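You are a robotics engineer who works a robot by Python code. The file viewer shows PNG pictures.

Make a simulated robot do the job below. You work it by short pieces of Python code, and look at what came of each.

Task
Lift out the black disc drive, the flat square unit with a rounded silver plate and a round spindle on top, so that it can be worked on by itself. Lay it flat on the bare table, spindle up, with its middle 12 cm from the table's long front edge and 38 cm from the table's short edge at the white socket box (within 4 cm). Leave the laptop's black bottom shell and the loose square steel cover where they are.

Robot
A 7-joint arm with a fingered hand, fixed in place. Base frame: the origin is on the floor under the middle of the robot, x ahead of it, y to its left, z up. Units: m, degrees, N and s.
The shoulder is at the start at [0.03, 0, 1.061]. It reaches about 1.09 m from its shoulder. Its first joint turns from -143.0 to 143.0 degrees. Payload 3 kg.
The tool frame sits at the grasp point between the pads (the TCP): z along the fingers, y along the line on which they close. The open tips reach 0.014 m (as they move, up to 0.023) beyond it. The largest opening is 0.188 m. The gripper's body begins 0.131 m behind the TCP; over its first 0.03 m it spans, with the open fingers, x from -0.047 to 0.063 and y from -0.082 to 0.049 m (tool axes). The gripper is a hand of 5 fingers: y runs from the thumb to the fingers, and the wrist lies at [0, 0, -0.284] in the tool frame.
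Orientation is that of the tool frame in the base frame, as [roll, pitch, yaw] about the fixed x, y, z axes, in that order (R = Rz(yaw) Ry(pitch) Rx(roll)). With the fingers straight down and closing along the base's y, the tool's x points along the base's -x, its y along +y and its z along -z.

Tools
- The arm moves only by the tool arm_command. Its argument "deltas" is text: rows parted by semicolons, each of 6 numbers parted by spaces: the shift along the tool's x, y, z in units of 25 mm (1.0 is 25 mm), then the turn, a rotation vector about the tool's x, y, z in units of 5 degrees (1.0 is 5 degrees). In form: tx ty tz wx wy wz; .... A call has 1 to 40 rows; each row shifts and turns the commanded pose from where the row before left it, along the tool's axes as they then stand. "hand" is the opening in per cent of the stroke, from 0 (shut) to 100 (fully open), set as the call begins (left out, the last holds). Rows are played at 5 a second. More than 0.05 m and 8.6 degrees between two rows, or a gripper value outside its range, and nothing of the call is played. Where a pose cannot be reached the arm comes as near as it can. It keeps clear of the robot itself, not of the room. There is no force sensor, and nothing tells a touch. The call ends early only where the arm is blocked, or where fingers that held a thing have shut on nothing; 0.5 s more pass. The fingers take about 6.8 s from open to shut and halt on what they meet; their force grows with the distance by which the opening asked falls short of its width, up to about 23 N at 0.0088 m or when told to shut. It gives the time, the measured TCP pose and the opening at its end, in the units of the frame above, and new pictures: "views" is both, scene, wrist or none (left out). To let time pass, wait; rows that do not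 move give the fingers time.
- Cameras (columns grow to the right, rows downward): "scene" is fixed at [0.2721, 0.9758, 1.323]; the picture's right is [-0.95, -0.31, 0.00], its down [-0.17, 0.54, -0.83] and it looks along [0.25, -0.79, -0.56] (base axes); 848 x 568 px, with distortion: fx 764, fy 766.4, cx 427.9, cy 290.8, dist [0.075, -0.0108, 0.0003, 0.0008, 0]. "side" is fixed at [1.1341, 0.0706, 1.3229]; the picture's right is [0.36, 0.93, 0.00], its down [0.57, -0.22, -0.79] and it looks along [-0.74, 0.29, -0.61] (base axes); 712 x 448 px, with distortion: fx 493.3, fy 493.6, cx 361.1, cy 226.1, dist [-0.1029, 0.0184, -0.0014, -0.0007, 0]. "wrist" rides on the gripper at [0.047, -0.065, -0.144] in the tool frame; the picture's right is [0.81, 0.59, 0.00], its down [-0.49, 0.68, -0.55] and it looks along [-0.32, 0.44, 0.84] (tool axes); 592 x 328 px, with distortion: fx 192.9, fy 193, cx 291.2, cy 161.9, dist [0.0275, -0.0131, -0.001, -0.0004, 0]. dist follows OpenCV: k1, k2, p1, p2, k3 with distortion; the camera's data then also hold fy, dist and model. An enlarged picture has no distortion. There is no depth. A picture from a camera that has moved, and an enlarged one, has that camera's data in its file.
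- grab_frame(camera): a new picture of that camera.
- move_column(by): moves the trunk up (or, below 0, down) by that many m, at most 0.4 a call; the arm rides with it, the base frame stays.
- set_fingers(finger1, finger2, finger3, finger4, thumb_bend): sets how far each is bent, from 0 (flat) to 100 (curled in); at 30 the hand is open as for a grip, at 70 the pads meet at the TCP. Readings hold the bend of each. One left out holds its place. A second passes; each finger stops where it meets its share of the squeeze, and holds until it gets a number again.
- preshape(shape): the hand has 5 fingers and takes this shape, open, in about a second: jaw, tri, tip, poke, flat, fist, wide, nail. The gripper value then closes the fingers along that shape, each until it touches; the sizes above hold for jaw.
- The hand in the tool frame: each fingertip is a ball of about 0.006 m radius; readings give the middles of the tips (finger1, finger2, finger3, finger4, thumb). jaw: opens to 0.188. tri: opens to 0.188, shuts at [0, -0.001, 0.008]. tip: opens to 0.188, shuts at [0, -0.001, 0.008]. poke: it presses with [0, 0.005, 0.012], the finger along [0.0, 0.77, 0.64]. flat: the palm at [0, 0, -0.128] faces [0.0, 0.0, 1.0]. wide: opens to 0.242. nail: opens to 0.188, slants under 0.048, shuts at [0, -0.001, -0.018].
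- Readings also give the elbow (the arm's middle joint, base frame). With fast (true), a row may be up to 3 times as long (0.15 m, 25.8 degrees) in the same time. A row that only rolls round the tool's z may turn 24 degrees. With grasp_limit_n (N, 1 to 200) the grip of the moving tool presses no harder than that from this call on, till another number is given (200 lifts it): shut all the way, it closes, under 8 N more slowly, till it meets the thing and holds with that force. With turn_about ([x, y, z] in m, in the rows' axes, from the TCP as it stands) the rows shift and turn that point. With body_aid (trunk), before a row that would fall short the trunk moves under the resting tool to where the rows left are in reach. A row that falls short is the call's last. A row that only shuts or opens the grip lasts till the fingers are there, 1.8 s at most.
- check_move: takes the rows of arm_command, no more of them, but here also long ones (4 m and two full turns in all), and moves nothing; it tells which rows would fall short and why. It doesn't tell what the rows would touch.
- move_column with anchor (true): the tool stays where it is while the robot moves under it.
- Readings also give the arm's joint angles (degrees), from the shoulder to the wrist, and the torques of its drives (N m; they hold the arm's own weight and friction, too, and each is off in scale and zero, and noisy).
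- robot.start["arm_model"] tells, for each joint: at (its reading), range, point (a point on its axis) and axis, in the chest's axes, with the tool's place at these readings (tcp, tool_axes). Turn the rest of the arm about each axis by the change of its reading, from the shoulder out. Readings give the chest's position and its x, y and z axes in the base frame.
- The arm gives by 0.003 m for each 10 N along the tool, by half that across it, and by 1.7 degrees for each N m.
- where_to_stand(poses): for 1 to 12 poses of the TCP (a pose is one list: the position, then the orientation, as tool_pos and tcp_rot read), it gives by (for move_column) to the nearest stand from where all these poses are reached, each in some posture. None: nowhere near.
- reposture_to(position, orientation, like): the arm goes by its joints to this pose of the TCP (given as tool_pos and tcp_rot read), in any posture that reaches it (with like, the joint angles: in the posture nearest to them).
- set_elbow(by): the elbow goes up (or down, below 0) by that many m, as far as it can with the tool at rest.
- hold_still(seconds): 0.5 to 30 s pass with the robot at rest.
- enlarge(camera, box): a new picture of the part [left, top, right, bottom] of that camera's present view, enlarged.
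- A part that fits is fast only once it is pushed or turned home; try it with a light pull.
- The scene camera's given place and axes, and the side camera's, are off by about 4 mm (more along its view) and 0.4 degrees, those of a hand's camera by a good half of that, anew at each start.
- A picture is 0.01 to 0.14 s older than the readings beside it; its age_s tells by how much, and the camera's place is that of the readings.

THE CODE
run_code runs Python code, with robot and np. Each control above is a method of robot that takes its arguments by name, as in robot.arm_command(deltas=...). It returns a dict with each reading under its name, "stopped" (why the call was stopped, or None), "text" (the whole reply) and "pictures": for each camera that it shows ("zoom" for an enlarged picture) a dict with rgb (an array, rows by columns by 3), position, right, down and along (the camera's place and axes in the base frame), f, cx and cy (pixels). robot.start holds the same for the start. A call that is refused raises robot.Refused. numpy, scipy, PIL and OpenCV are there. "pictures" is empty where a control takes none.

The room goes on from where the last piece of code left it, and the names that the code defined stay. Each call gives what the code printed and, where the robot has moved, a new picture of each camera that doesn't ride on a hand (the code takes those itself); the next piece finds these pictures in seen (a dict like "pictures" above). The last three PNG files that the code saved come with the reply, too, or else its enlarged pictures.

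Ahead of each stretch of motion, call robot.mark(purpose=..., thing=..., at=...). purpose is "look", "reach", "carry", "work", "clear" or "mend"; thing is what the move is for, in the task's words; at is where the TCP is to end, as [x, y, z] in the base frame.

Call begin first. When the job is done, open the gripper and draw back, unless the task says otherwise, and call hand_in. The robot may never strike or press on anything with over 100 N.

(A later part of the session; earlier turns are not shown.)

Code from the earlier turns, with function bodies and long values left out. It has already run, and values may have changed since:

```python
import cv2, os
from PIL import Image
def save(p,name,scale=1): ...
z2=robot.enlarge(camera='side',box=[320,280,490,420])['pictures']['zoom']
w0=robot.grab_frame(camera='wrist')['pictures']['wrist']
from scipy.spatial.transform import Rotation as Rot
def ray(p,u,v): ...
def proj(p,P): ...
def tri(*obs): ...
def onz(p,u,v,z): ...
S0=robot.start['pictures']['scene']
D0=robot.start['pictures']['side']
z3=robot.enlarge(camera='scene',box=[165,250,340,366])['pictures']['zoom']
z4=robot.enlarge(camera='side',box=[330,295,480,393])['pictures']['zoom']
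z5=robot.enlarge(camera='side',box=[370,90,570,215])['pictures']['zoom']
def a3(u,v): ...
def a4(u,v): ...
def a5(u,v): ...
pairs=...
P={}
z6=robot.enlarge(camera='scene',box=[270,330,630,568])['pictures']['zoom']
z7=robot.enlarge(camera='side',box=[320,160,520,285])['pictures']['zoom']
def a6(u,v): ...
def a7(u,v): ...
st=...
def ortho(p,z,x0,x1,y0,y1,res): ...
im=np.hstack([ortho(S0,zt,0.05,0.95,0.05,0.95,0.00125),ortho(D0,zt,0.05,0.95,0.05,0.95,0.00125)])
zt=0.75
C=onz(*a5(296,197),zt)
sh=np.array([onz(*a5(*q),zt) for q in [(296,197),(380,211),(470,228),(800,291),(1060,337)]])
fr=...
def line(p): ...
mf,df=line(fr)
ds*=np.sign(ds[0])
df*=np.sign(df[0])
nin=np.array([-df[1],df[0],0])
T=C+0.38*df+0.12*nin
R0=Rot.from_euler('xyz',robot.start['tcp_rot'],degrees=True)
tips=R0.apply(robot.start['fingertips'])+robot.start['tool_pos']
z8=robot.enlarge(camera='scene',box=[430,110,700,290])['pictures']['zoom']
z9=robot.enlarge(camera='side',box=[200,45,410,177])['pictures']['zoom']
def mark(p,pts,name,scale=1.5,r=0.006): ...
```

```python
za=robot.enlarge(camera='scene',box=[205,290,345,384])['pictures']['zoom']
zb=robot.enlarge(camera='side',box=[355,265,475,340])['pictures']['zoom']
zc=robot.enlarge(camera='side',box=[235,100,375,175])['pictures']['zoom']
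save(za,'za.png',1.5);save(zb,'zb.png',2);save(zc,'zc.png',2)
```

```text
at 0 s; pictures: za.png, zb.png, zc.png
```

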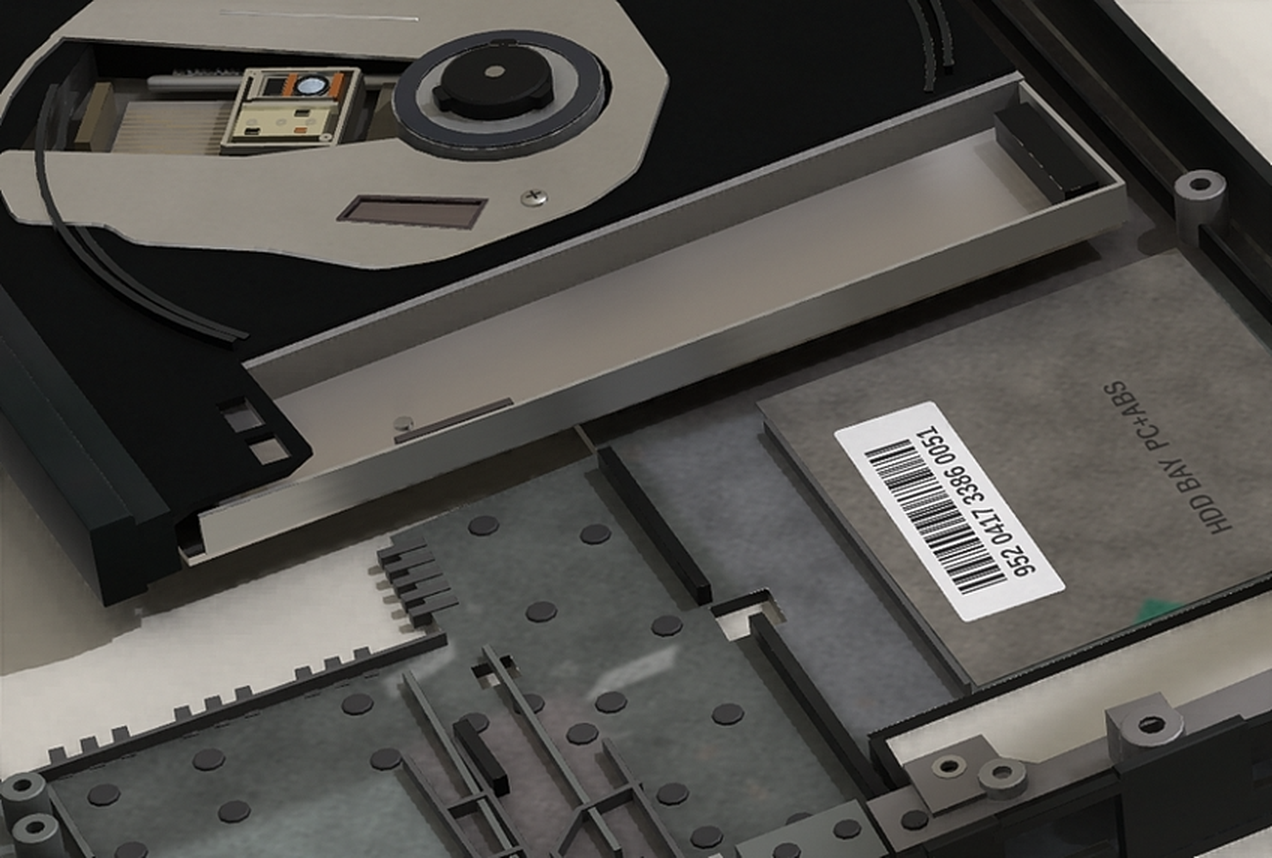

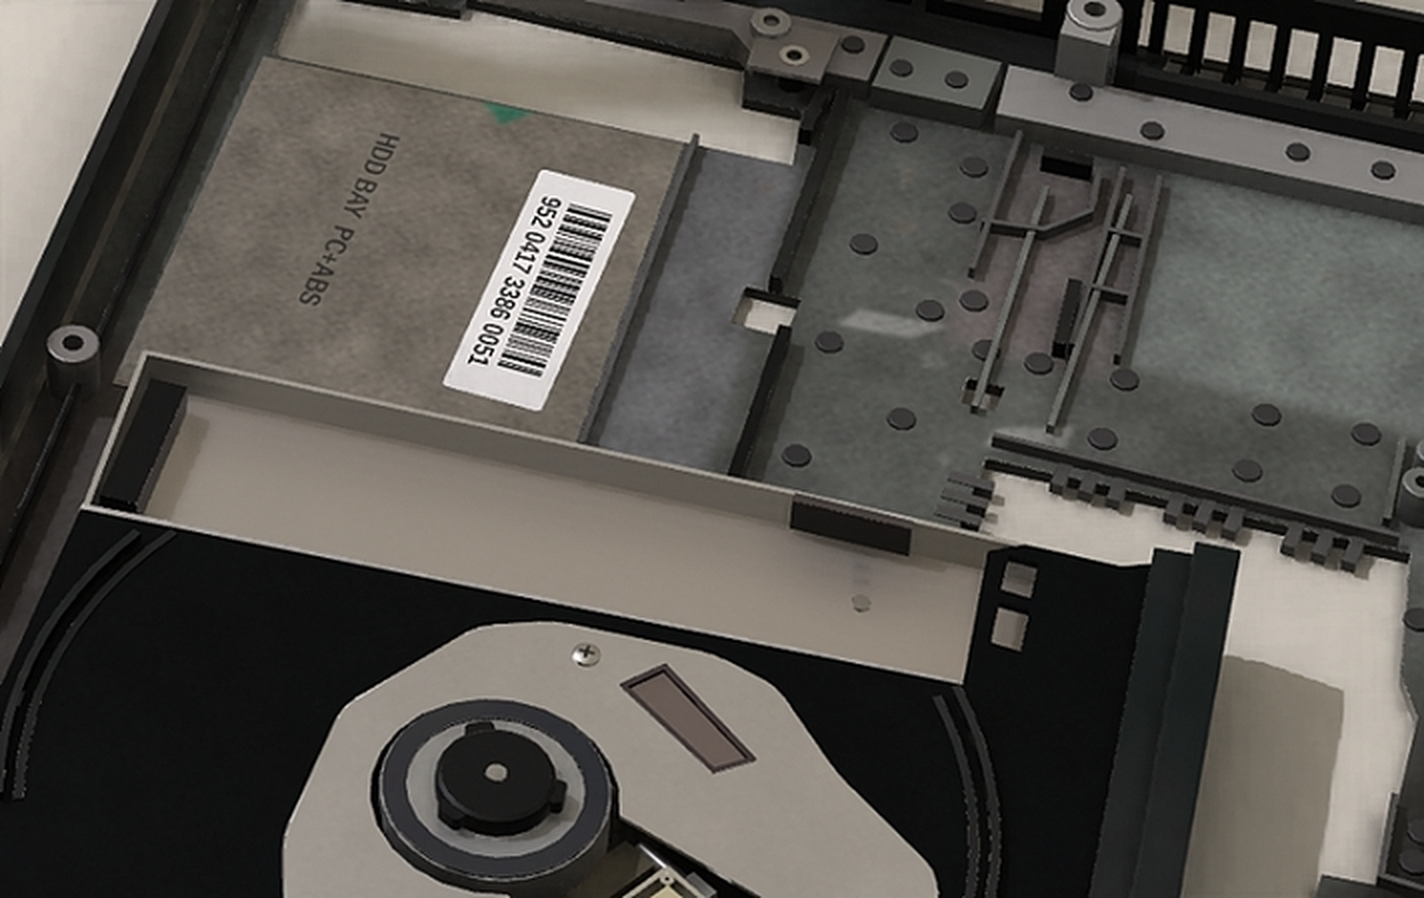

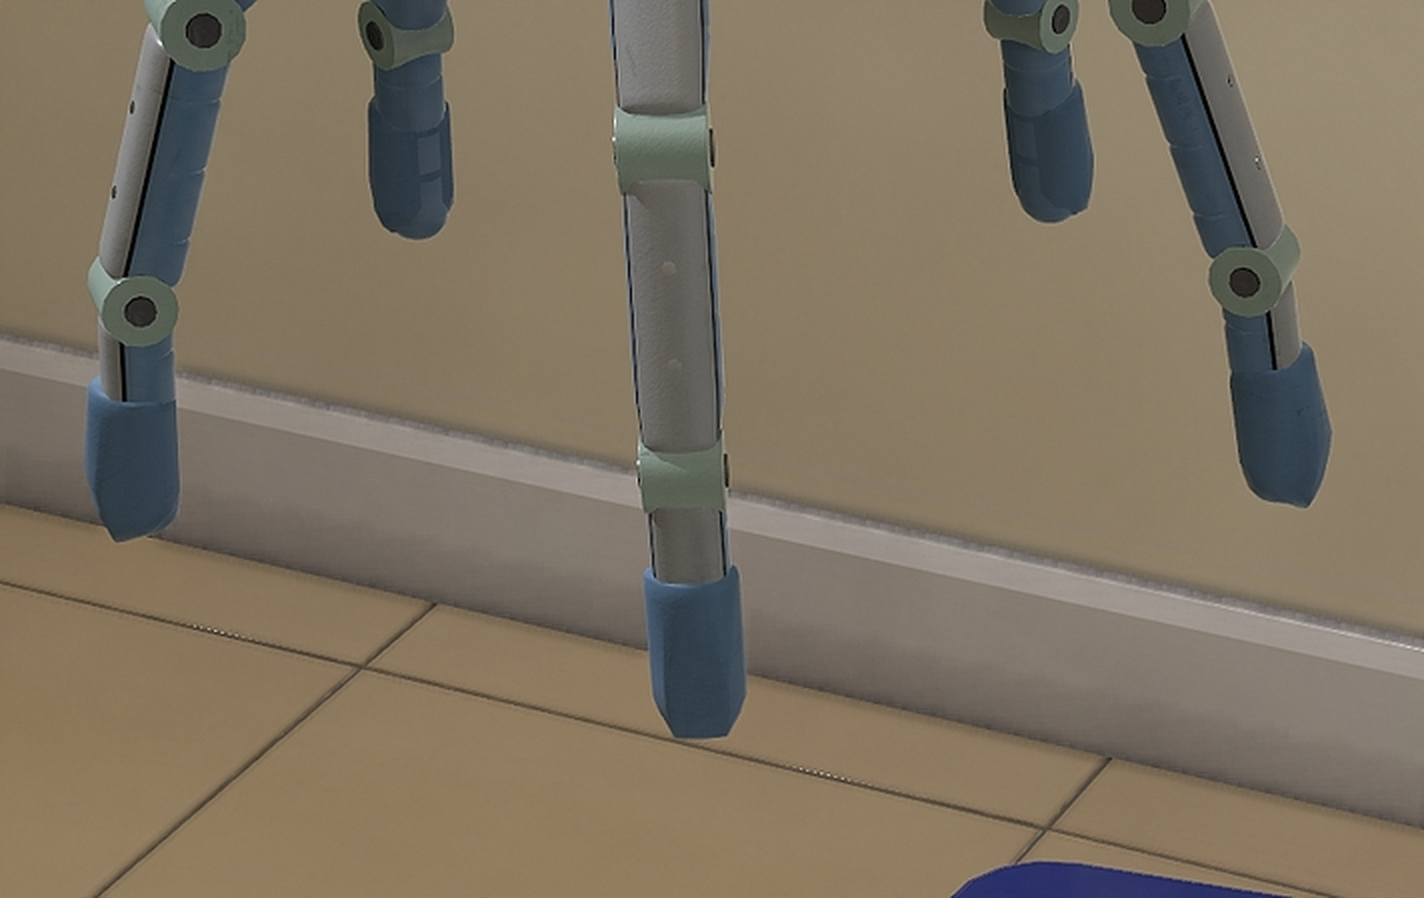

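```python
def A(p,s): return lambda u,v:(p,(u+.5)/s-.5,(v+.5)/s-.5)
aa,ab=A(za,1.5),A(zb,2)
O=P['rail_corner'].copy();O[2]=0
U=P['railhole4']-P['railhole1'];U[2]=0;U/=np.linalg.norm(U);V=np.array([-U[1],U[0],0])
print('angle',np.degrees(np.arctan2(U[1],U[0])))
def uvz(X): return np.array([(X-O)@U,(X-O)@V,X[2]])
for k,(a,b) in {'dot1':((595,533),(796,455)),'dot2':((541,611),(901,418)),'dot3':((667,625),(829,342)),'lab1':((934,400),(442,385)),'lab2':((833,432),(541,412)),'lab3':((965,624),(637,191)),'ribtop':((703,585),(785,327)),'chc':((1126,183),(146,353)),'tab1':((511,400),(792,495)),'tab2':((395,438),(912,524)),'spindle':((495,71),(496,772))}.items():
    P['b_'+k],e=tri(aa(*a),ab(*b));print(k,uvz(P['b_'+k]),round(e[0],4))
for k in P:
    if not k.startswith('b_'): print(k,uvz(P[k]))
def onv(p,u,v,vv):
    o,d=ray(p,u,v);t=(vv-(o-O)@V)/(d@V);return uvz(o+t*d)
vv=onz(*aa(1126,183),0.7646);print(uvz(vv));vv=uvz(vv)[1]
print('channel wall',[onv(*aa(*q),vv) for q in [(1126,183),(1126,221),(199,516),(204,555),(190,565),(93,531),(106,606)]])
vv=uvz(onz(*a4(131,582),0.7668))[1];print(vv)
print('rail wall',[onv(*a4(*q),vv) for q in [(131,582),(135,613),(1000,813),(997,842)]])
print('cover',uvz(onz(*a4(269,655),0.7588)),uvz(onz(*a4(766,831),0.7588)))
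print('cover hole',uvz(tri(a3(609,26),(z2,161,392))[0]))
a8,a9=A(z8,1.5),A(z9,2)
print('f3 nail',tri(a8(199,691),a9(1105,670)),tips[2])
print('f4 nail',tri(a8(178,417),a9(708,822)),tips[3])
```

```text
angle 50.651221700826795
dot1 [0.0829 0.1498 0.7539] 0.0009
dot2 [0.095  0.1608 0.7538] 0.0008
dot3 [0.0826 0.172  0.7536] 0.001
lab1 [0.0341 0.148  0.7539] 0.0014
lab2 [0.0483 0.1471 0.7539] 0.0012
lab3 [0.0507 0.1926 0.7537] 0.0011
ribtop [0.0766 0.1703 0.7564] 0.001
chc [-0.0031  0.1315  0.7647] 0.0018
tab1 [0.0855 0.1319 0.7653] 0.0008
tab2 [0.1014 0.1315 0.7654] 0.0008
spindle [0.0615 0.0698 0.7721] 0.0011
spindle [0.0616 0.0698 0.7721]
screw1 [0.0668 0.0951 0.768 ]
screw2 [0.0482 0.0409 0.7684]
screw3 [0.0893 0.0167 0.7688]
railhole1 [0.0026 0.0018 0.7669]
railhole2 [0.0161 0.002  0.7669]
railhole3 [0.1091 0.0016 0.7671]
railhole4 [0.1282 0.0018 0.7671]
rail_corner [0.     0.     0.7666]
ch_corner [-0.0031  0.1312  0.7644]
ch_inner [-0.002   0.1014  0.7657]
bez_top_a [0.1466 0.0011 0.7717]
bez_top_b [0.1425 0.1354 0.7707]
bez_bot_a [0.1468 0.0005 0.7597]
ch_rivet [0.0971 0.1217 0.7596]
boss2 [-0.0128  0.0215  0.7624]
cover_corner [0.1699 0.0473 0.7586]
big [0.0625 0.4498 0.7496]
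s1 [0.0324 0.4012 0.7501]
s2 [-0.0621  0.424   0.7499]
s3 [-0.0262  0.3538  0.7504]
s4 [0.065  0.487  0.7495]
s5 [-0.0235  0.4603  0.7497]
s6 [0.0186 0.2745 0.7509]
s7 [0.1451 0.4065 0.7498]
s8 [0.0852 0.2704 0.7511]
[-0.0052  0.1307  0.7646]
channel wall [array([-0.0052,  0.1307,  0.7646]), array([-0.0047,  0.1307,  0.7584]), array([0.1272, 0.1307, 0.7635]), array([0.1275, 0.1307, 0.7572]), array([0.1295, 0.1307, 0.7564]), array([0.1407, 0.1307, 0.7668]), array([0.141 , 0.1307, 0.7547])]
-0.0005952120172940962
rail wall [array([ 0.0014, -0.0006,  0.7668]), array([ 0.0019, -0.0006,  0.7593]), array([ 0.1359, -0.0006,  0.7679]), array([ 0.1362, -0.0006,  0.7608])]
cover [ 0.0239 -0.0012  0.7588] [ 0.1033 -0.0079  0.7588]
cover hole [ 0.0254 -0.0598  0.7592]
f3 nail (array([0.4317, 0.3472, 0.9214]), [0.0028452839425865376, 0.0028452839425867358]) [0.4284 0.3471 0.9268]
f4 nail (array([0.4686, 0.2303, 0.9219]), [0.002838249661931146, 0.0028382496619313744]) [0.4649 0.2344 0.9268]
at 0 s; pictures: none, as the robot has not moved
```

```python
def pose(r): return np.array(r['tool_pos'],float),Rot.from_euler('xyz',r['tcp_rot'],degrees=True)
def rows_from(p0,R0,path):
    out=[];p,R=p0,R0
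    for q,S in path:
        t=R.inv().apply(q-p)/0.025;w=np.degrees((R.inv()*S).as_rotvec())/5
        out.append(' '.join('%.4f'%x for x in [*t,*w]));p,R=q,S
    return '; '.join(out)
def slerp(Ra,Rb,s): return Ra*Rot.from_rotvec((Ra.inv()*Rb).as_rotvec()*s)
def ease(s): return s*s*(3-2*s)
def bez(pts,s):
    pts=[np.array(x,float) for x in pts]
    while len(pts)>1: pts=[a+(b-a)*s for a,b in zip(pts,pts[1:])]
    return pts[0]
def curve(pts,Ra,Rb,n): return [(bez(pts,ease(i/n)),slerp(Ra,Rb,ease(i/n))) for i in range(1,n+1)]
Z=np.array([0,0,1.])
Rflat=Rot.from_matrix(np.stack([-U,V,-Z],1))
Rg=Rot.from_rotvec(np.radians(-1.2)*U)*Rflat
print(Rg.apply([0,1,0]),Rg.as_euler('xyz',degrees=True))
G=O+0.069*U+0.0735*V+0.778*Z
p0,R0=pose(robot.start)
H=G+0.035*Z
path=curve([p0,(p0+H)/2+0.06*Z,H+0.08*Z,H],R0,Rg,16)
Rp=Rot.from_rotvec(np.radians(-5.5)*Z)*Rg
Tp=T+0.02*Z
full=path+[(G,Rg),(G+0.07*Z,Rg),(Tp+0.07*Z,Rp),(Tp,Rp),(Tp+0.15*Z,Rp)]
print(robot.check_move(deltas=rows_from(p0,R0,full))['text'])
print(G,H)
```

```text
[-0.7731  0.6339 -0.0209] [-178.8       0.     -129.3488]
would fall short: row 9, 10, 11, 12, 13, 14, 15, 16, 17, 18, 19 (row 9: the arm can't take that pose from this posture; short by 0.029 m and 4.0 degrees; another posture of the arm reaches the last pose; with body_aid the robot looks for a place from which the rows are in reach)
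fingertips at the last pose, as now bent (base frame): [[0.413, 0.382, 0.913], [0.358, 0.486, 0.911], [0.441, 0.57, 0.911], [0.546, 0.517, 0.913], [0.528, 0.401, 0.915]]
[0.7198 0.2964 0.778 ] [0.7198 0.2964 0.813 ]
at 0 s; pictures: scene, side
```

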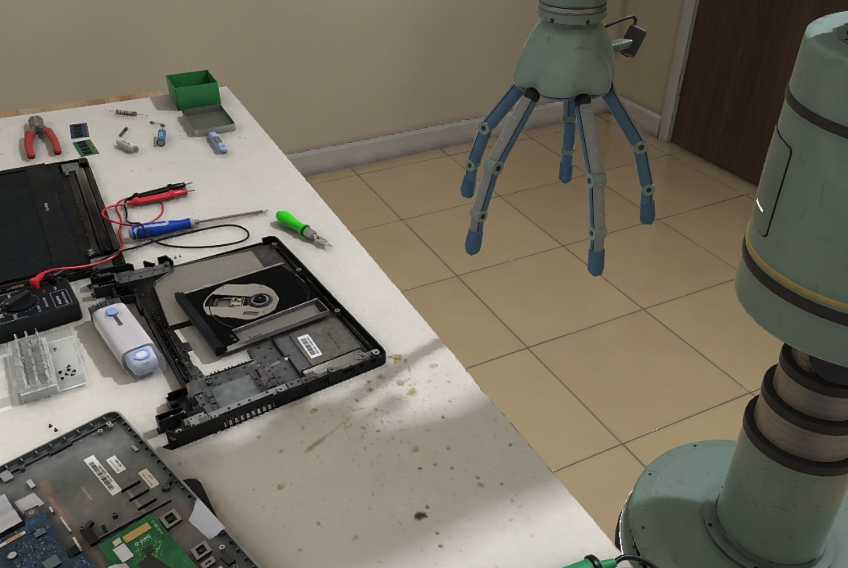

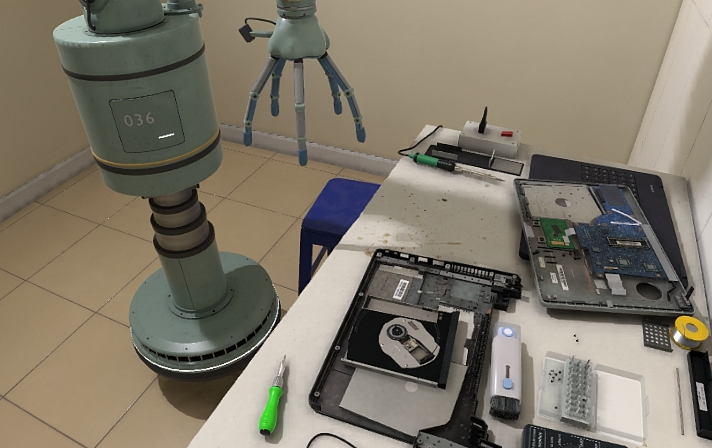

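```python
def P6(p,R): return [float(x) for x in [*p,*R.as_euler('xyz',degrees=True)]]
r=robot.where_to_stand(poses=[P6(G,Rg)]);print(r['text'],[k for k in r])
rad=G-np.array([0.03,0,0]);rad[2]=0;print(np.linalg.norm(rad));rad/=np.linalg.norm(rad)
ax=np.cross(rad,Z)
for t in [0,5,10,15,20,25,30,35,40]:
    R=Rot.from_rotvec(np.radians(t)*ax)*Rflat
    r=robot.where_to_stand(poses=[P6(G,R)])
    print(t,R.apply([0,0,1]),r['text'])
```

```text
by: None ['stopped', 'text', 'by', 'pictures']
0.7508315743634969
0 [ 0.  0. -1.] by: None
5 [ 0.0801  0.0344 -0.9962] by: None
10 [ 0.1595  0.0686 -0.9848] by: None
15 [ 0.2378  0.1022 -0.9659] by: None
20 [ 0.3142  0.135  -0.9397] by: 0.0
25 [ 0.3883  0.1669 -0.9063] by: 0.0
30 [ 0.4594  0.1974 -0.866 ] by: 0.0
35 [ 0.527   0.2265 -0.8192] by: 0.0
40 [ 0.5906  0.2538 -0.766 ] by: 0.0
at 0 s; pictures: scene, side
```

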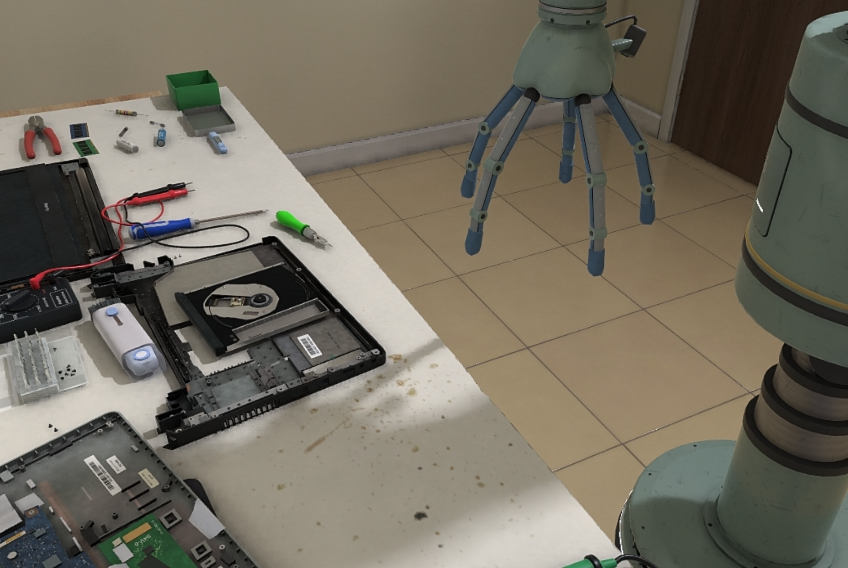

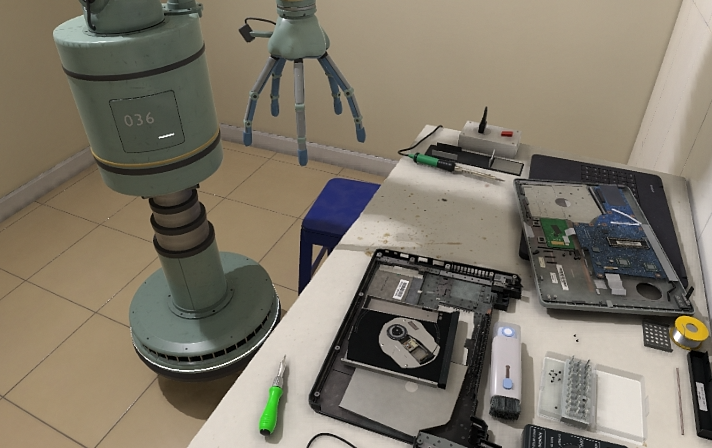

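```python
import time
t0=time.time()
Sh=np.array([0.03,0,0])
for t in [0,5,10,15,20,25]:
    R=Rot.from_rotvec(np.radians(t)*ax)*Rflat
    lo,hi=0.6,0.86;by=None
    for i in range(7):
        m=(lo+hi)/2
        r=robot.where_to_stand(poses=[P6(Sh+m*rad+0.778*Z,R)])
        if r['by'] is None: hi=m
        else: lo=m;by=r['by']
    print(t,lo,by,time.time()-t0)
```

```text
0 0.6548437500000001 -0.1 0.7759206295013428
5 0.6832812500000001 -0.1 1.5633668899536133
10 0.7096875 -0.1 2.3462631702423096
15 0.7381249999999999 -0.1 3.129096746444702
20 0.7645312499999999 -0.1 3.915987014770508
25 0.7889062499999999 -0.1 4.689746618270874
at 0 s; pictures: scene, side
```

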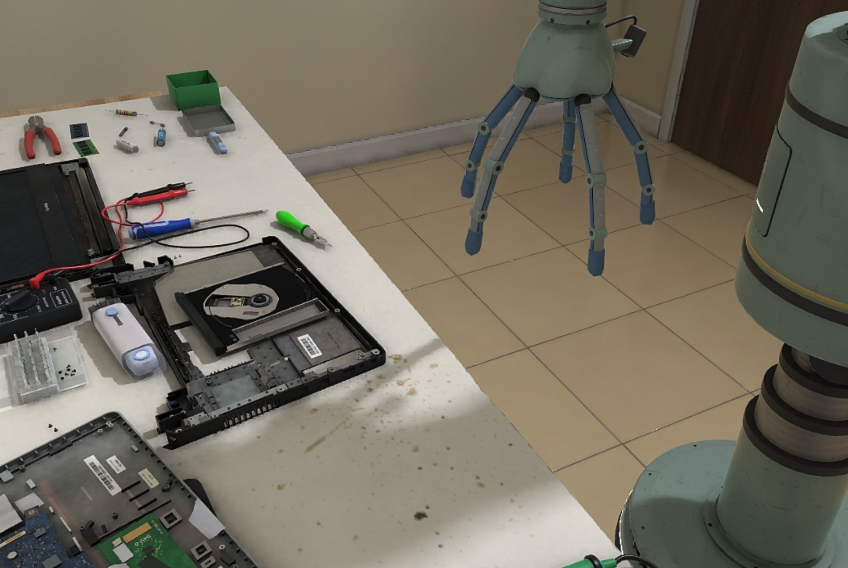

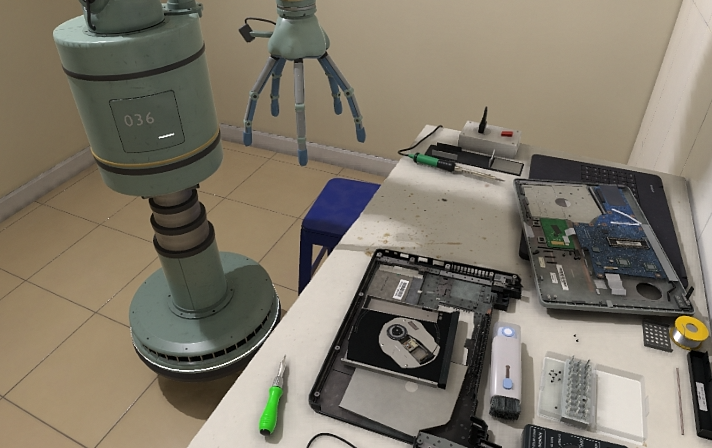

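```python
e1=np.array([np.cos(np.radians(-18)),np.sin(np.radians(-18)),0]);ec=np.cross([0,0,1.],e1)
e2=np.array([np.cos(np.radians(54)),np.sin(np.radians(54)),0]);et=np.array([0,-1.,0])
def W(u,v,z): return O+u*U+v*V+z*Z
def grasp_pose(Pt,Pf,lean,tt,tf):
    c=(Pf-Pt)/np.linalg.norm(Pf-Pt)
    f=np.cross(c,Z);f/=np.linalg.norm(f)
    dn=np.cross(-f,c)
    R=Rot.from_rotvec(-np.radians(lean)*c)*Rot.from_matrix(np.stack([-f,c,dn],1)@np.stack([e1,ec,[0,0,1]],1).T)
    return (Pt+Pf)/2-R.apply((tt+tf)/2),R
Pt,Pf=W(0.070,-0.006,0.767),W(0.084,0.1375,0.7637)
rc=np.linalg.norm(Pf-Pt)/2/np.cos(np.radians(18));print(rc)
tt,tf=rc*et+[0,0,0.015],rc*e2+[0,0,0.015]
for lean in [24,25,26,27,28,30]:
    G,Rg=grasp_pose(Pt,Pf,lean,tt,tf)
    H=G+0.025*Z
    path=curve([p0,(p0+H)/2+0.06*Z,H+0.08*Z,H],R0,Rg,16)
    Mid=W(0.071,0.066,0.759)
    Rz=Rot.from_rotvec(np.radians(-5.5)*Z);Rp=Rz*Rg;Tp=T+Rz.apply(G-Mid)
    full=path+[(G,Rg),(G-0.004*Z,Rg),(G+0.06*Z,Rg),(Tp+0.06*Z,Rp),(Tp,Rp),(Tp+0.15*Z,Rp)]
    print(lean,G,robot.check_move(deltas=rows_from(p0,R0,full))['text'])
```

```text
0.07582045178345027
24 [0.7413 0.3089 0.7886] would fall short: row 12, 13, 14, 15, 16, 17, 18, 19 (row 12: the arm can't take that pose from this posture; short by 0.006 m and 1.0 degrees; another posture of the arm reaches the last pose; with body_aid the robot looks for a place from which the rows are in reach)
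fingertips at the last pose, as now bent (base frame): [[0.407, 0.429, 0.882], [0.394, 0.543, 0.909], [0.495, 0.581, 0.955], [0.57, 0.49, 0.957], [0.515, 0.396, 0.913]]
25 [0.741  0.3086 0.7888] would fall short: row 17, 18 (row 17: joint 2 at its end (1 is at the shoulder); short by 0.016 m and 0.0 degrees; another posture of the arm reaches the last pose; with body_aid the robot looks for a place from which the rows are in reach)
fingertips at the last pose, as now bent (base frame): [[0.407, 0.429, 0.881], [0.393, 0.543, 0.908], [0.494, 0.58, 0.957], [0.569, 0.489, 0.959], [0.515, 0.396, 0.912]]
26 [0.7407 0.3083 0.7891] every row is in reach
fingertips at the last pose, as now bent (base frame): [[0.407, 0.429, 0.88], [0.393, 0.542, 0.908], [0.493, 0.58, 0.958], [0.568, 0.489, 0.961], [0.515, 0.396, 0.912]]
27 [0.7404 0.3081 0.7893] every row is in reach
fingertips at the last pose, as now bent (base frame): [[0.407, 0.429, 0.879], [0.393, 0.542, 0.908], [0.493, 0.579, 0.96], [0.568, 0.488, 0.962], [0.515, 0.396, 0.912]]
28 [0.7401 0.3078 0.7896] every row is in reach
fingertips at the last pose, as now bent (base frame): [[0.408, 0.43, 0.877], [0.394, 0.542, 0.908], [0.492, 0.578, 0.961], [0.567, 0.488, 0.964], [0.515, 0.396, 0.912]]
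30 [0.7395 0.3072 0.79  ] every row is in reach
fingertips at the last pose, as now bent (base frame): [[0.409, 0.43, 0.875], [0.393, 0.542, 0.907], [0.49, 0.577, 0.964], [0.565, 0.487, 0.967], [0.515, 0.396, 0.912]]
at 0 s; pictures: scene, side
```

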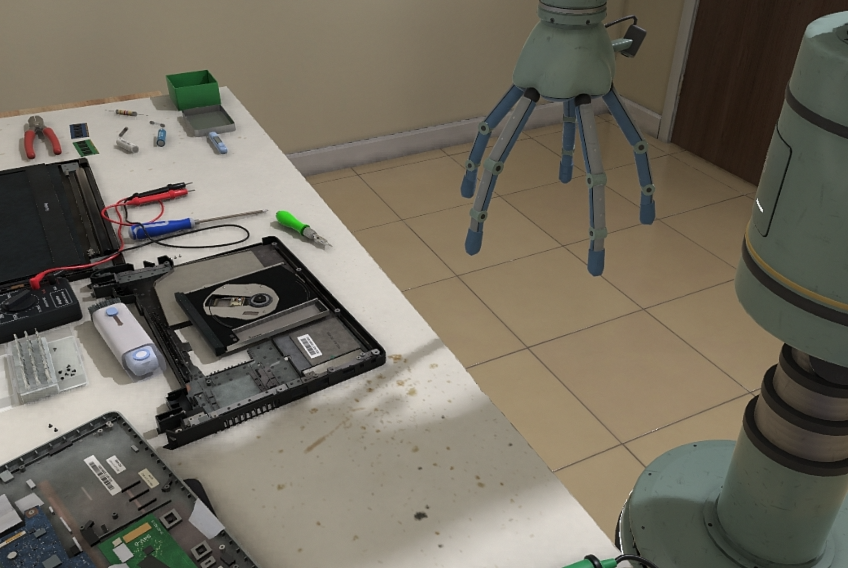

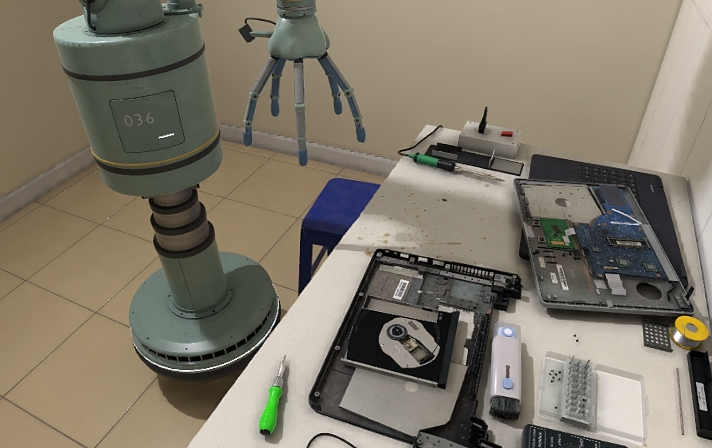

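```python
lean=28
G,Rg=grasp_pose(Pt,Pf,lean,tt,tf)
robot.mark(purpose='reach',thing='black disc drive',at=[float(x) for x in G])
r=robot.set_fingers(finger1=82,finger2=36,finger3=50,finger4=50,thumb_bend=36)
print(r['text'])
for n,t in zip(['f1','f2','f3','f4','th'],r['fingertips']):
    print(n,np.hypot(*t[:2]),t[2],uvz(G+Rg.apply(t)))
zz=robot.enlarge(camera='side',box=[200,45,410,177])['pictures']['zoom'];save(zz,'a.png',1.5)
zy=robot.enlarge(camera='scene',box=[410,80,720,290])['pictures']['zoom'];save(zy,'b.png',1.5)
r_shape=r
```

```text
time: 1.3
tool_pos: [0.3702, 0.2658, 0.9348]
tcp_rot: [-179.9, 0.0, 179.9]
finger_gap: 0.0682
shape: fingers
bend: [55.0, 36.0, 44.0, 44.0, 38.0]
fingertips: [[0.0377, -0.0119, 0.014], [0.0512, 0.0692, 0.0079], [-0.0389, 0.0535, 0.0104], [-0.0635, -0.02, 0.0111], [0.0001, -0.086, 0.0069]]
joint angles: [-40.3, 11.7, 3.1, 25.8, -7.6, 13.9, -47.6]
joint torques: [0.02, -12.01, 0.19, -2.75, 0.07, -0.04, 0.02]
elbow: [0.2822, 0.1865, 1.417]
trunk travel left (down, up): [-0.17, 0.32]
chest position: [0.0005, 0.0003, 1.1463]
chest axes: [[1.0, 0.0, 0.0], [0.0, 1.0, 0.0], [0.0, 0.0, 1.0]]
f1 0.03953353007258522 0.014 [0.0624 0.0674 0.7587]
f2 0.08608182154206542 0.0079 [0.0782 0.1477 0.7679]
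f3 0.06614725995836865 0.0104 [0.1463 0.0989 0.8046]
f4 0.06657514551242077 0.0111 [0.1397 0.0217 0.8061]
th 0.08600005813951522 0.0069 [ 0.0624 -0.0148  0.7728]
at 1 s; pictures: scene, side, a.png, b.png
```

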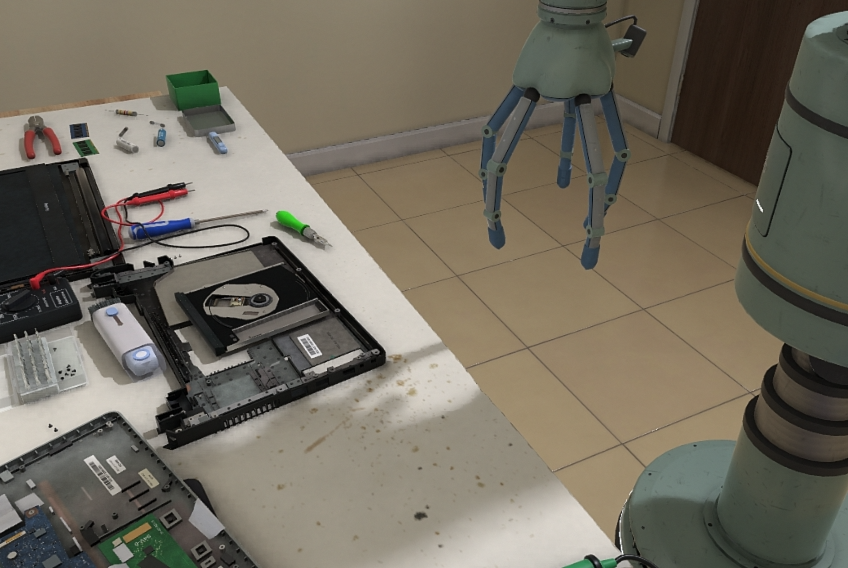

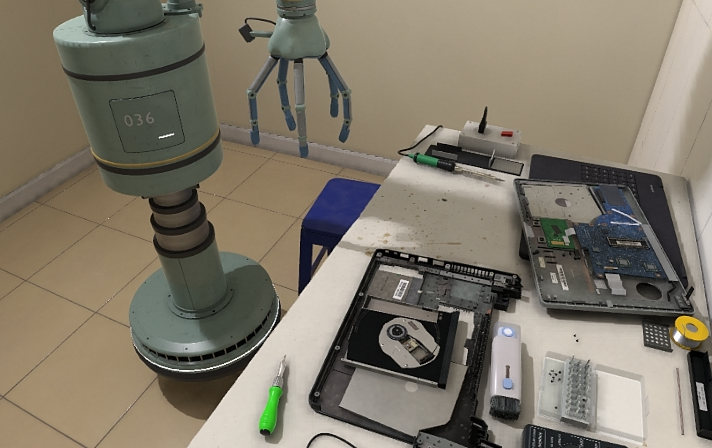

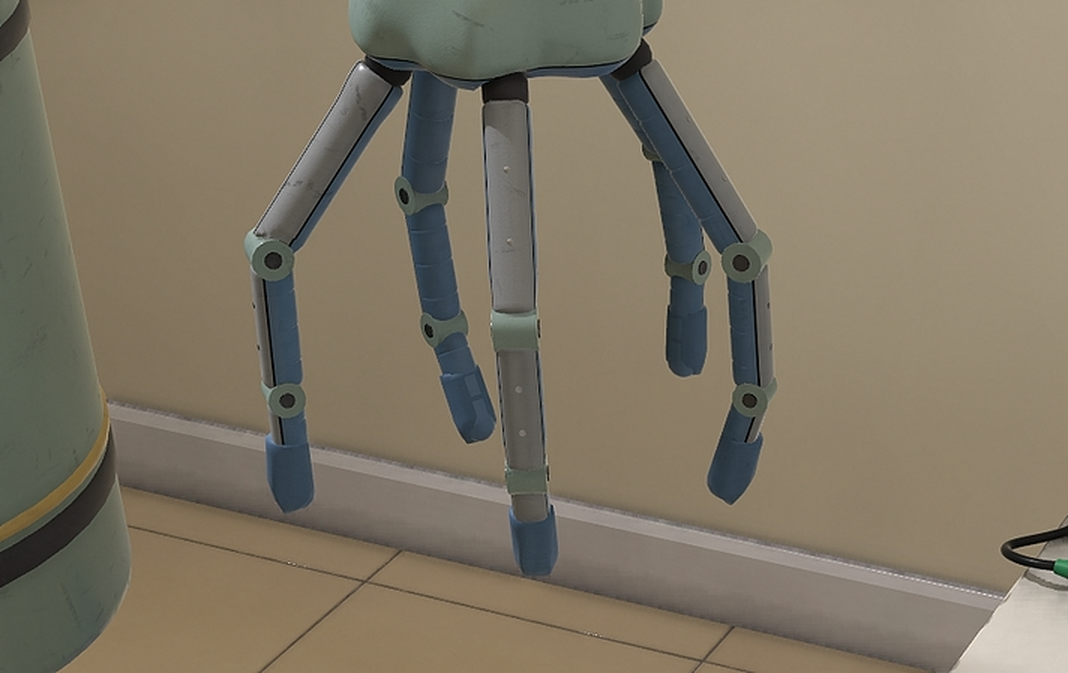

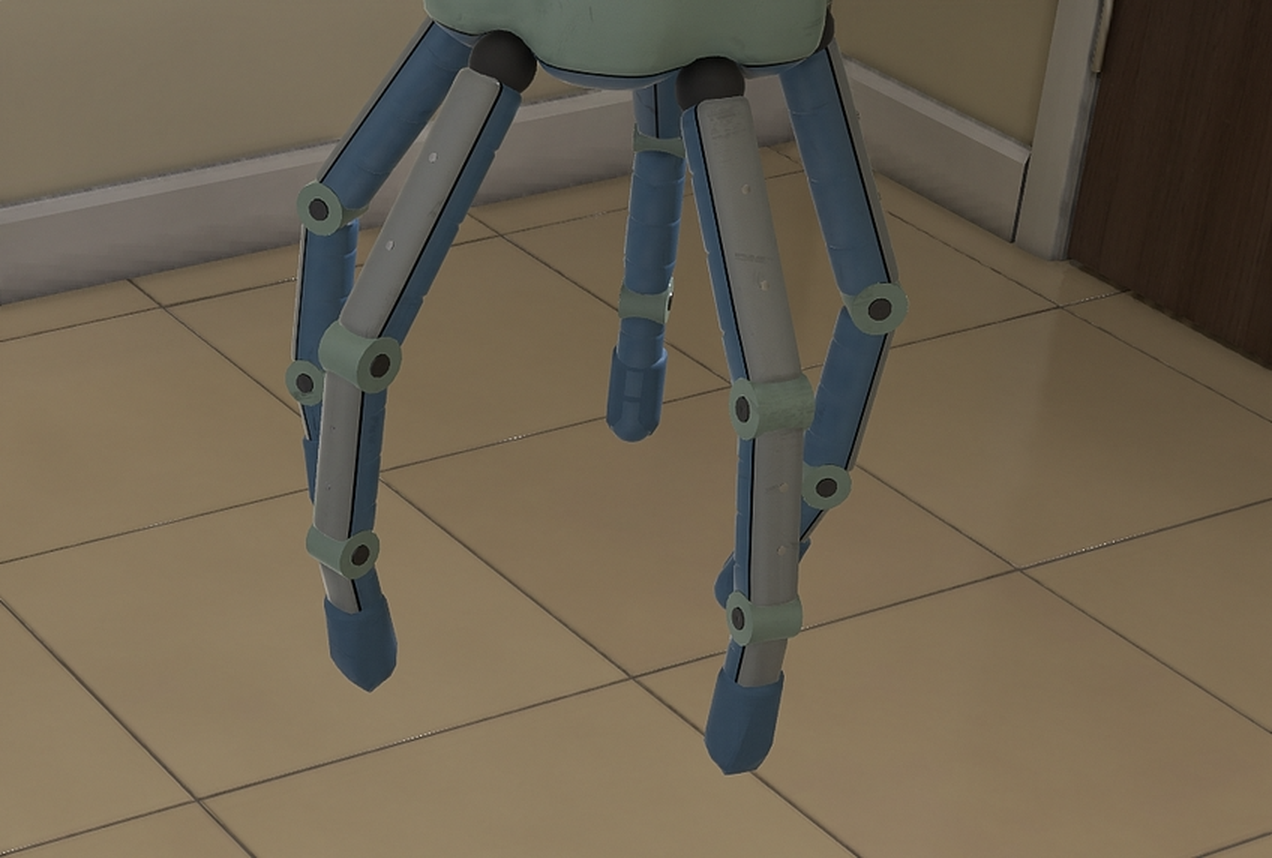

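```python
r=robot.hold_still(seconds=1.0)
print(r['text'])
def show(r,G=None,Rg=None):
    if G is None: G,Rg=pose(r)
    for n,t,b in zip(['f1','f2','f3','f4','th'],r['fingertips'],r['bend']):
        print(n,b,round(np.hypot(*t[:2]),4),t[2],uvz(G+Rg.apply(t)))
show(r,G,Rg)
```

```text
time: 2.3
tool_pos: [0.3702, 0.2658, 0.9348]
tcp_rot: [-179.9, 0.0, 179.9]
finger_gap: 0.0828
shape: fingers
bend: [77.0, 36.0, 50.0, 50.0, 37.0]
fingertips: [[-0.012, 0.004, -0.0035], [0.0512, 0.0692, 0.0079], [-0.0315, 0.045, 0.0083], [-0.0509, -0.017, 0.0076], [-0.0003, -0.0942, 0.0076]]
joint angles: [-40.3, 11.7, 3.1, 25.8, -7.6, 13.9, -47.6]
joint torques: [0.13, -12.52, 0.11, -2.59, 0.07, 0.12, 0.01]
elbow: [0.2822, 0.1865, 1.417]
trunk travel left (down, up): [-0.17, 0.32]
chest position: [0.0005, 0.0003, 1.1463]
chest axes: [[1.0, 0.0, 0.0], [0.0, 1.0, 0.0], [0.0, 0.0, 1.0]]
f1 77.0 0.0126 -0.0035 [0.1001 0.0644 0.7986]
f2 36.0 0.0861 0.0079 [0.0782 0.1477 0.7679]
f3 50.0 0.0549 0.0083 [0.1363 0.094  0.8021]
f4 50.0 0.0537 0.0076 [0.129  0.0295 0.8039]
th 37.0 0.0942 0.0076 [ 0.0601 -0.0226  0.7714]
at 2 s; pictures: scene, side
```

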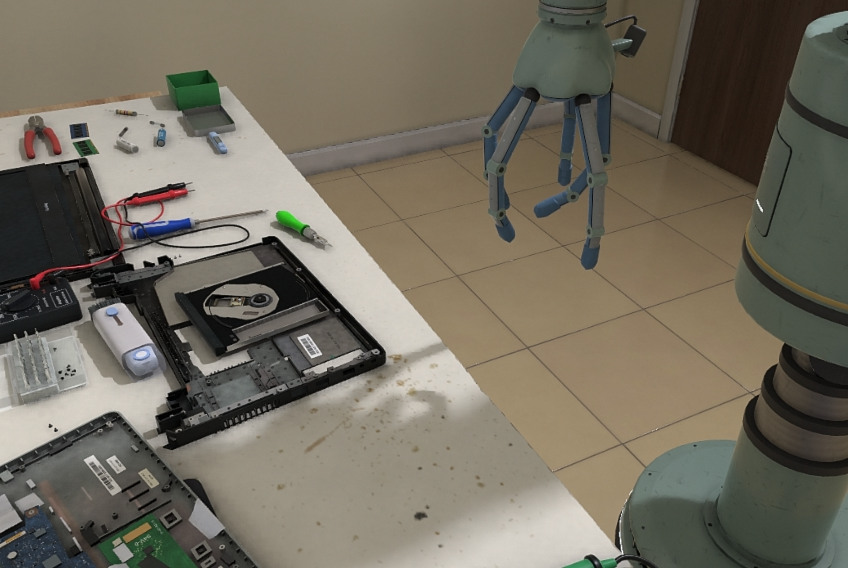

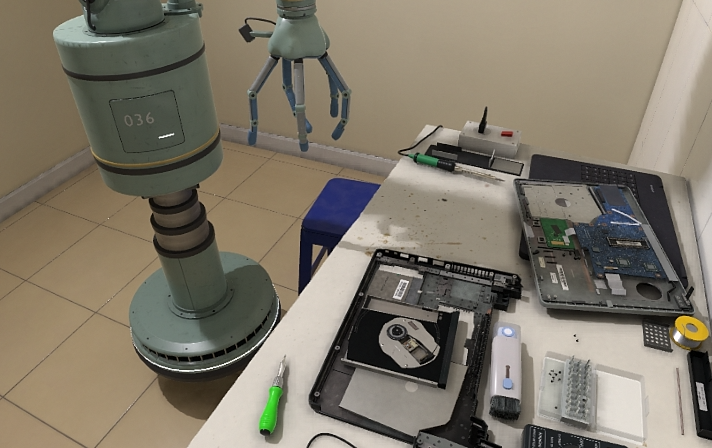

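```python
r_shape2=r
q=robot.enlarge(camera='side',box=[200,45,410,177]);print(q['text']);zz2=q['pictures']['zoom'];save(zz2,'a.png',2)
q=robot.enlarge(camera='scene',box=[410,80,720,290]);zy2=q['pictures']['zoom'];save(zy2,'b.png',1.5)
q=robot.grab_frame(camera='wrist');print(q['text']);save(q['pictures']['wrist'],'c.png',2)
```

```text
3.30 times; it has an f, cx and cy of its own
taken
at 2 s; pictures: a.png, b.png, c.png
```

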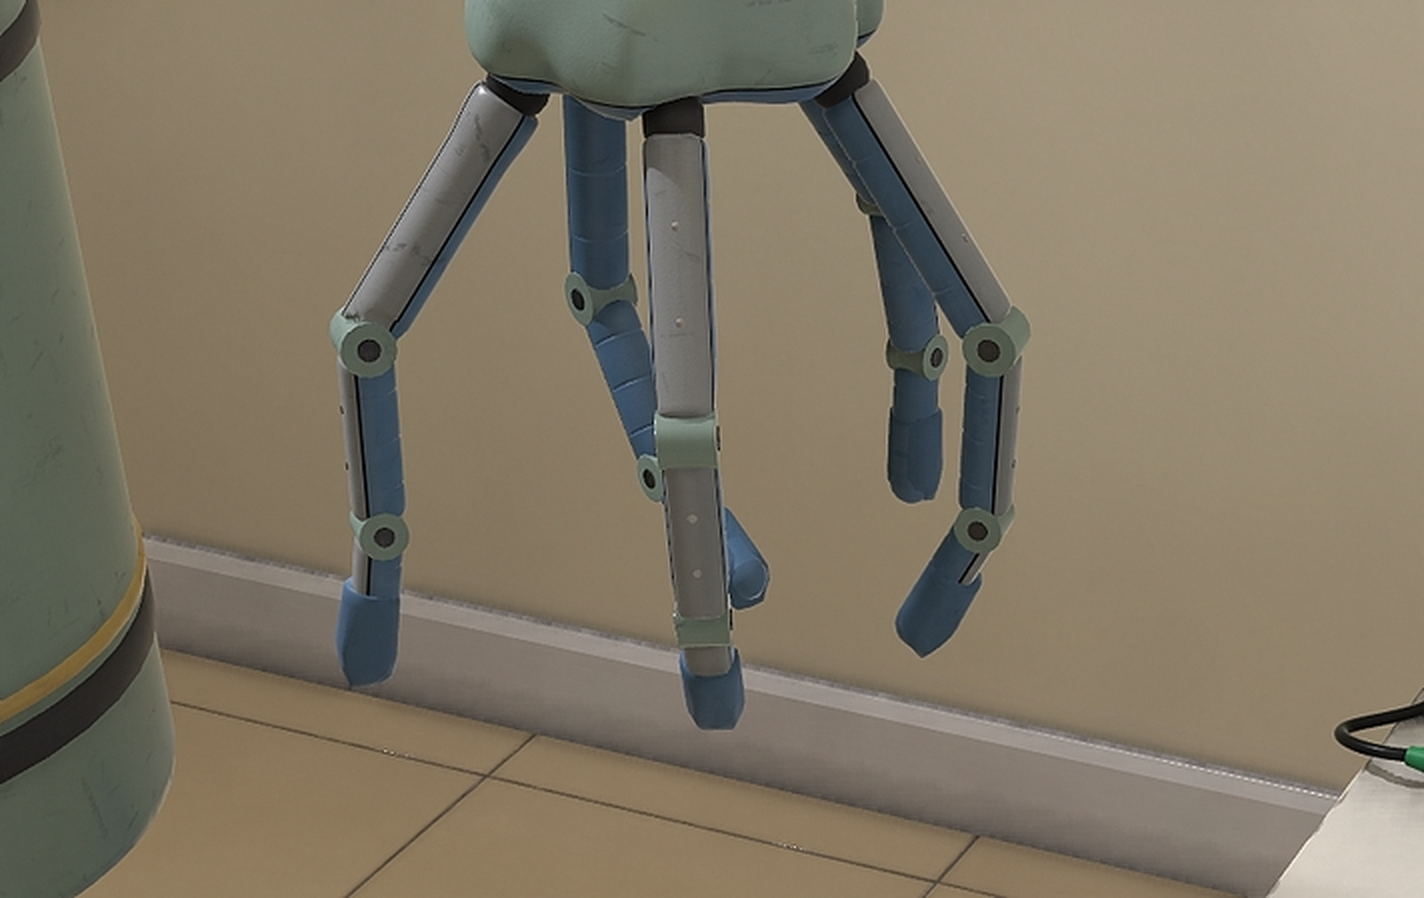

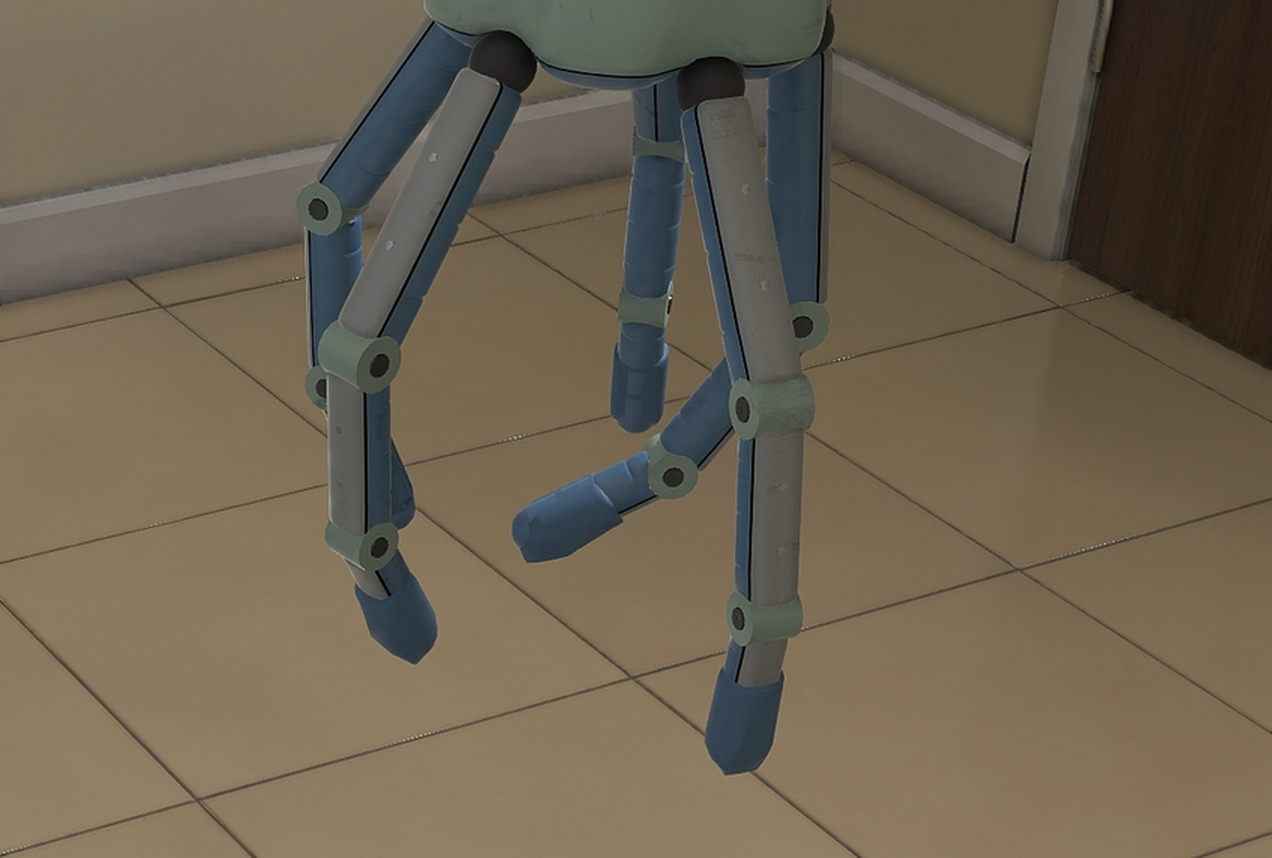

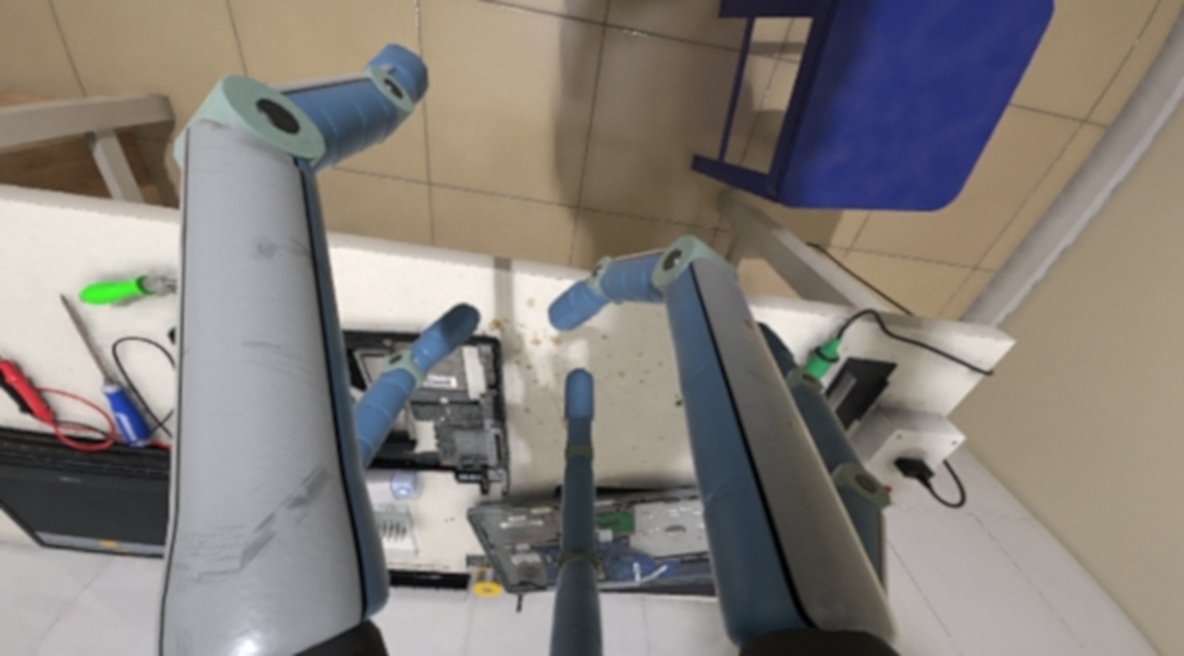

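```python
tt,tf=rc*et+[0,0,0.008],rc*e2+[0,0,0.008]
G,Rg=grasp_pose(Pt,Pf,lean,tt,tf)
H=G+0.02*Z
p0,R0=pose(r)
path=curve([p0,(p0+H)/2+0.06*Z,H+0.08*Z,H],R0,Rg,16)
chk=robot.check_move(deltas=rows_from(p0,R0,path+[(G-0.004*Z+0.004*rad,Rg)]))['text'];print(G,chk)
if chk.startswith('every row'):
    robot.mark(purpose='reach',thing='black disc drive',at=[float(x) for x in G])
    r=robot.arm_command(deltas=rows_from(p0,R0,path),views='wrist')
    print(r['text']);show(r);r_hover=r;print(H,Rg.as_euler('xyz',degrees=True))
    h1=robot.enlarge(camera='scene',box=[190,220,370,340])['pictures']['zoom'];save(h1,'a.png',1.5)
    h2=robot.enlarge(camera='side',box=[310,265,490,380])['pictures']['zoom'];save(h2,'b.png',2)
    h3=robot.grab_frame(camera='wrist')['pictures']['wrist'];save(h3,'c.png',2)
```

```text
[0.7426 0.31   0.7834] every row is in reach
fingertips at the last pose, as now bent (base frame): [[0.752, 0.319, 0.789], [0.673, 0.356, 0.758], [0.753, 0.365, 0.793], [0.797, 0.32, 0.794], [0.793, 0.234, 0.761]]
time: 6.0
tool_pos: [0.742, 0.311, 0.8035]
tcp_rot: [172.0, 27.0, -154.4]
finger_gap: 0.0904
shape: fingers
bend: [82.0, 36.0, 50.0, 50.0, 37.0]
fingertips: [[-0.0217, 0.0065, -0.0184], [0.0512, 0.0692, 0.0079], [-0.0315, 0.045, 0.0083], [-0.0509, -0.017, 0.0076], [-0.0003, -0.0942, 0.0076]]
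joint angles: [-25.5, 33.2, 4.7, 1.0, 17.2, 17.3, -108.6]
joint torques: [-0.08, -17.82, 1.17, -4.96, 0.43, -0.34, -0.01]
elbow: [0.4506, 0.1499, 1.1573]
joints allow a turn about the tool's z of: [280.0, -70.0]
trunk travel left (down, up): [-0.17, 0.32]
chest position: [0.0, -0.0006, 1.1475]
chest axes: [[1.0, 0.0, 0.0001], [0.0, 1.0, -0.0002], [-0.0001, 0.0002, 1.0]]
f1 82.0 0.0227 -0.0184 [0.1056 0.0646 0.8304]
f2 36.0 0.0861 0.0079 [0.0817 0.1483 0.7819]
f3 50.0 0.0549 0.0083 [0.1399 0.0948 0.8161]
f4 50.0 0.0537 0.0076 [0.1328 0.0302 0.8178]
th 37.0 0.0942 0.0076 [ 0.064  -0.022   0.7852]
[0.7426 0.31   0.8034] [ 172.0498   26.9651 -154.503 ]
at 6 s; pictures: scene, side, a.png, b.png, c.png
```

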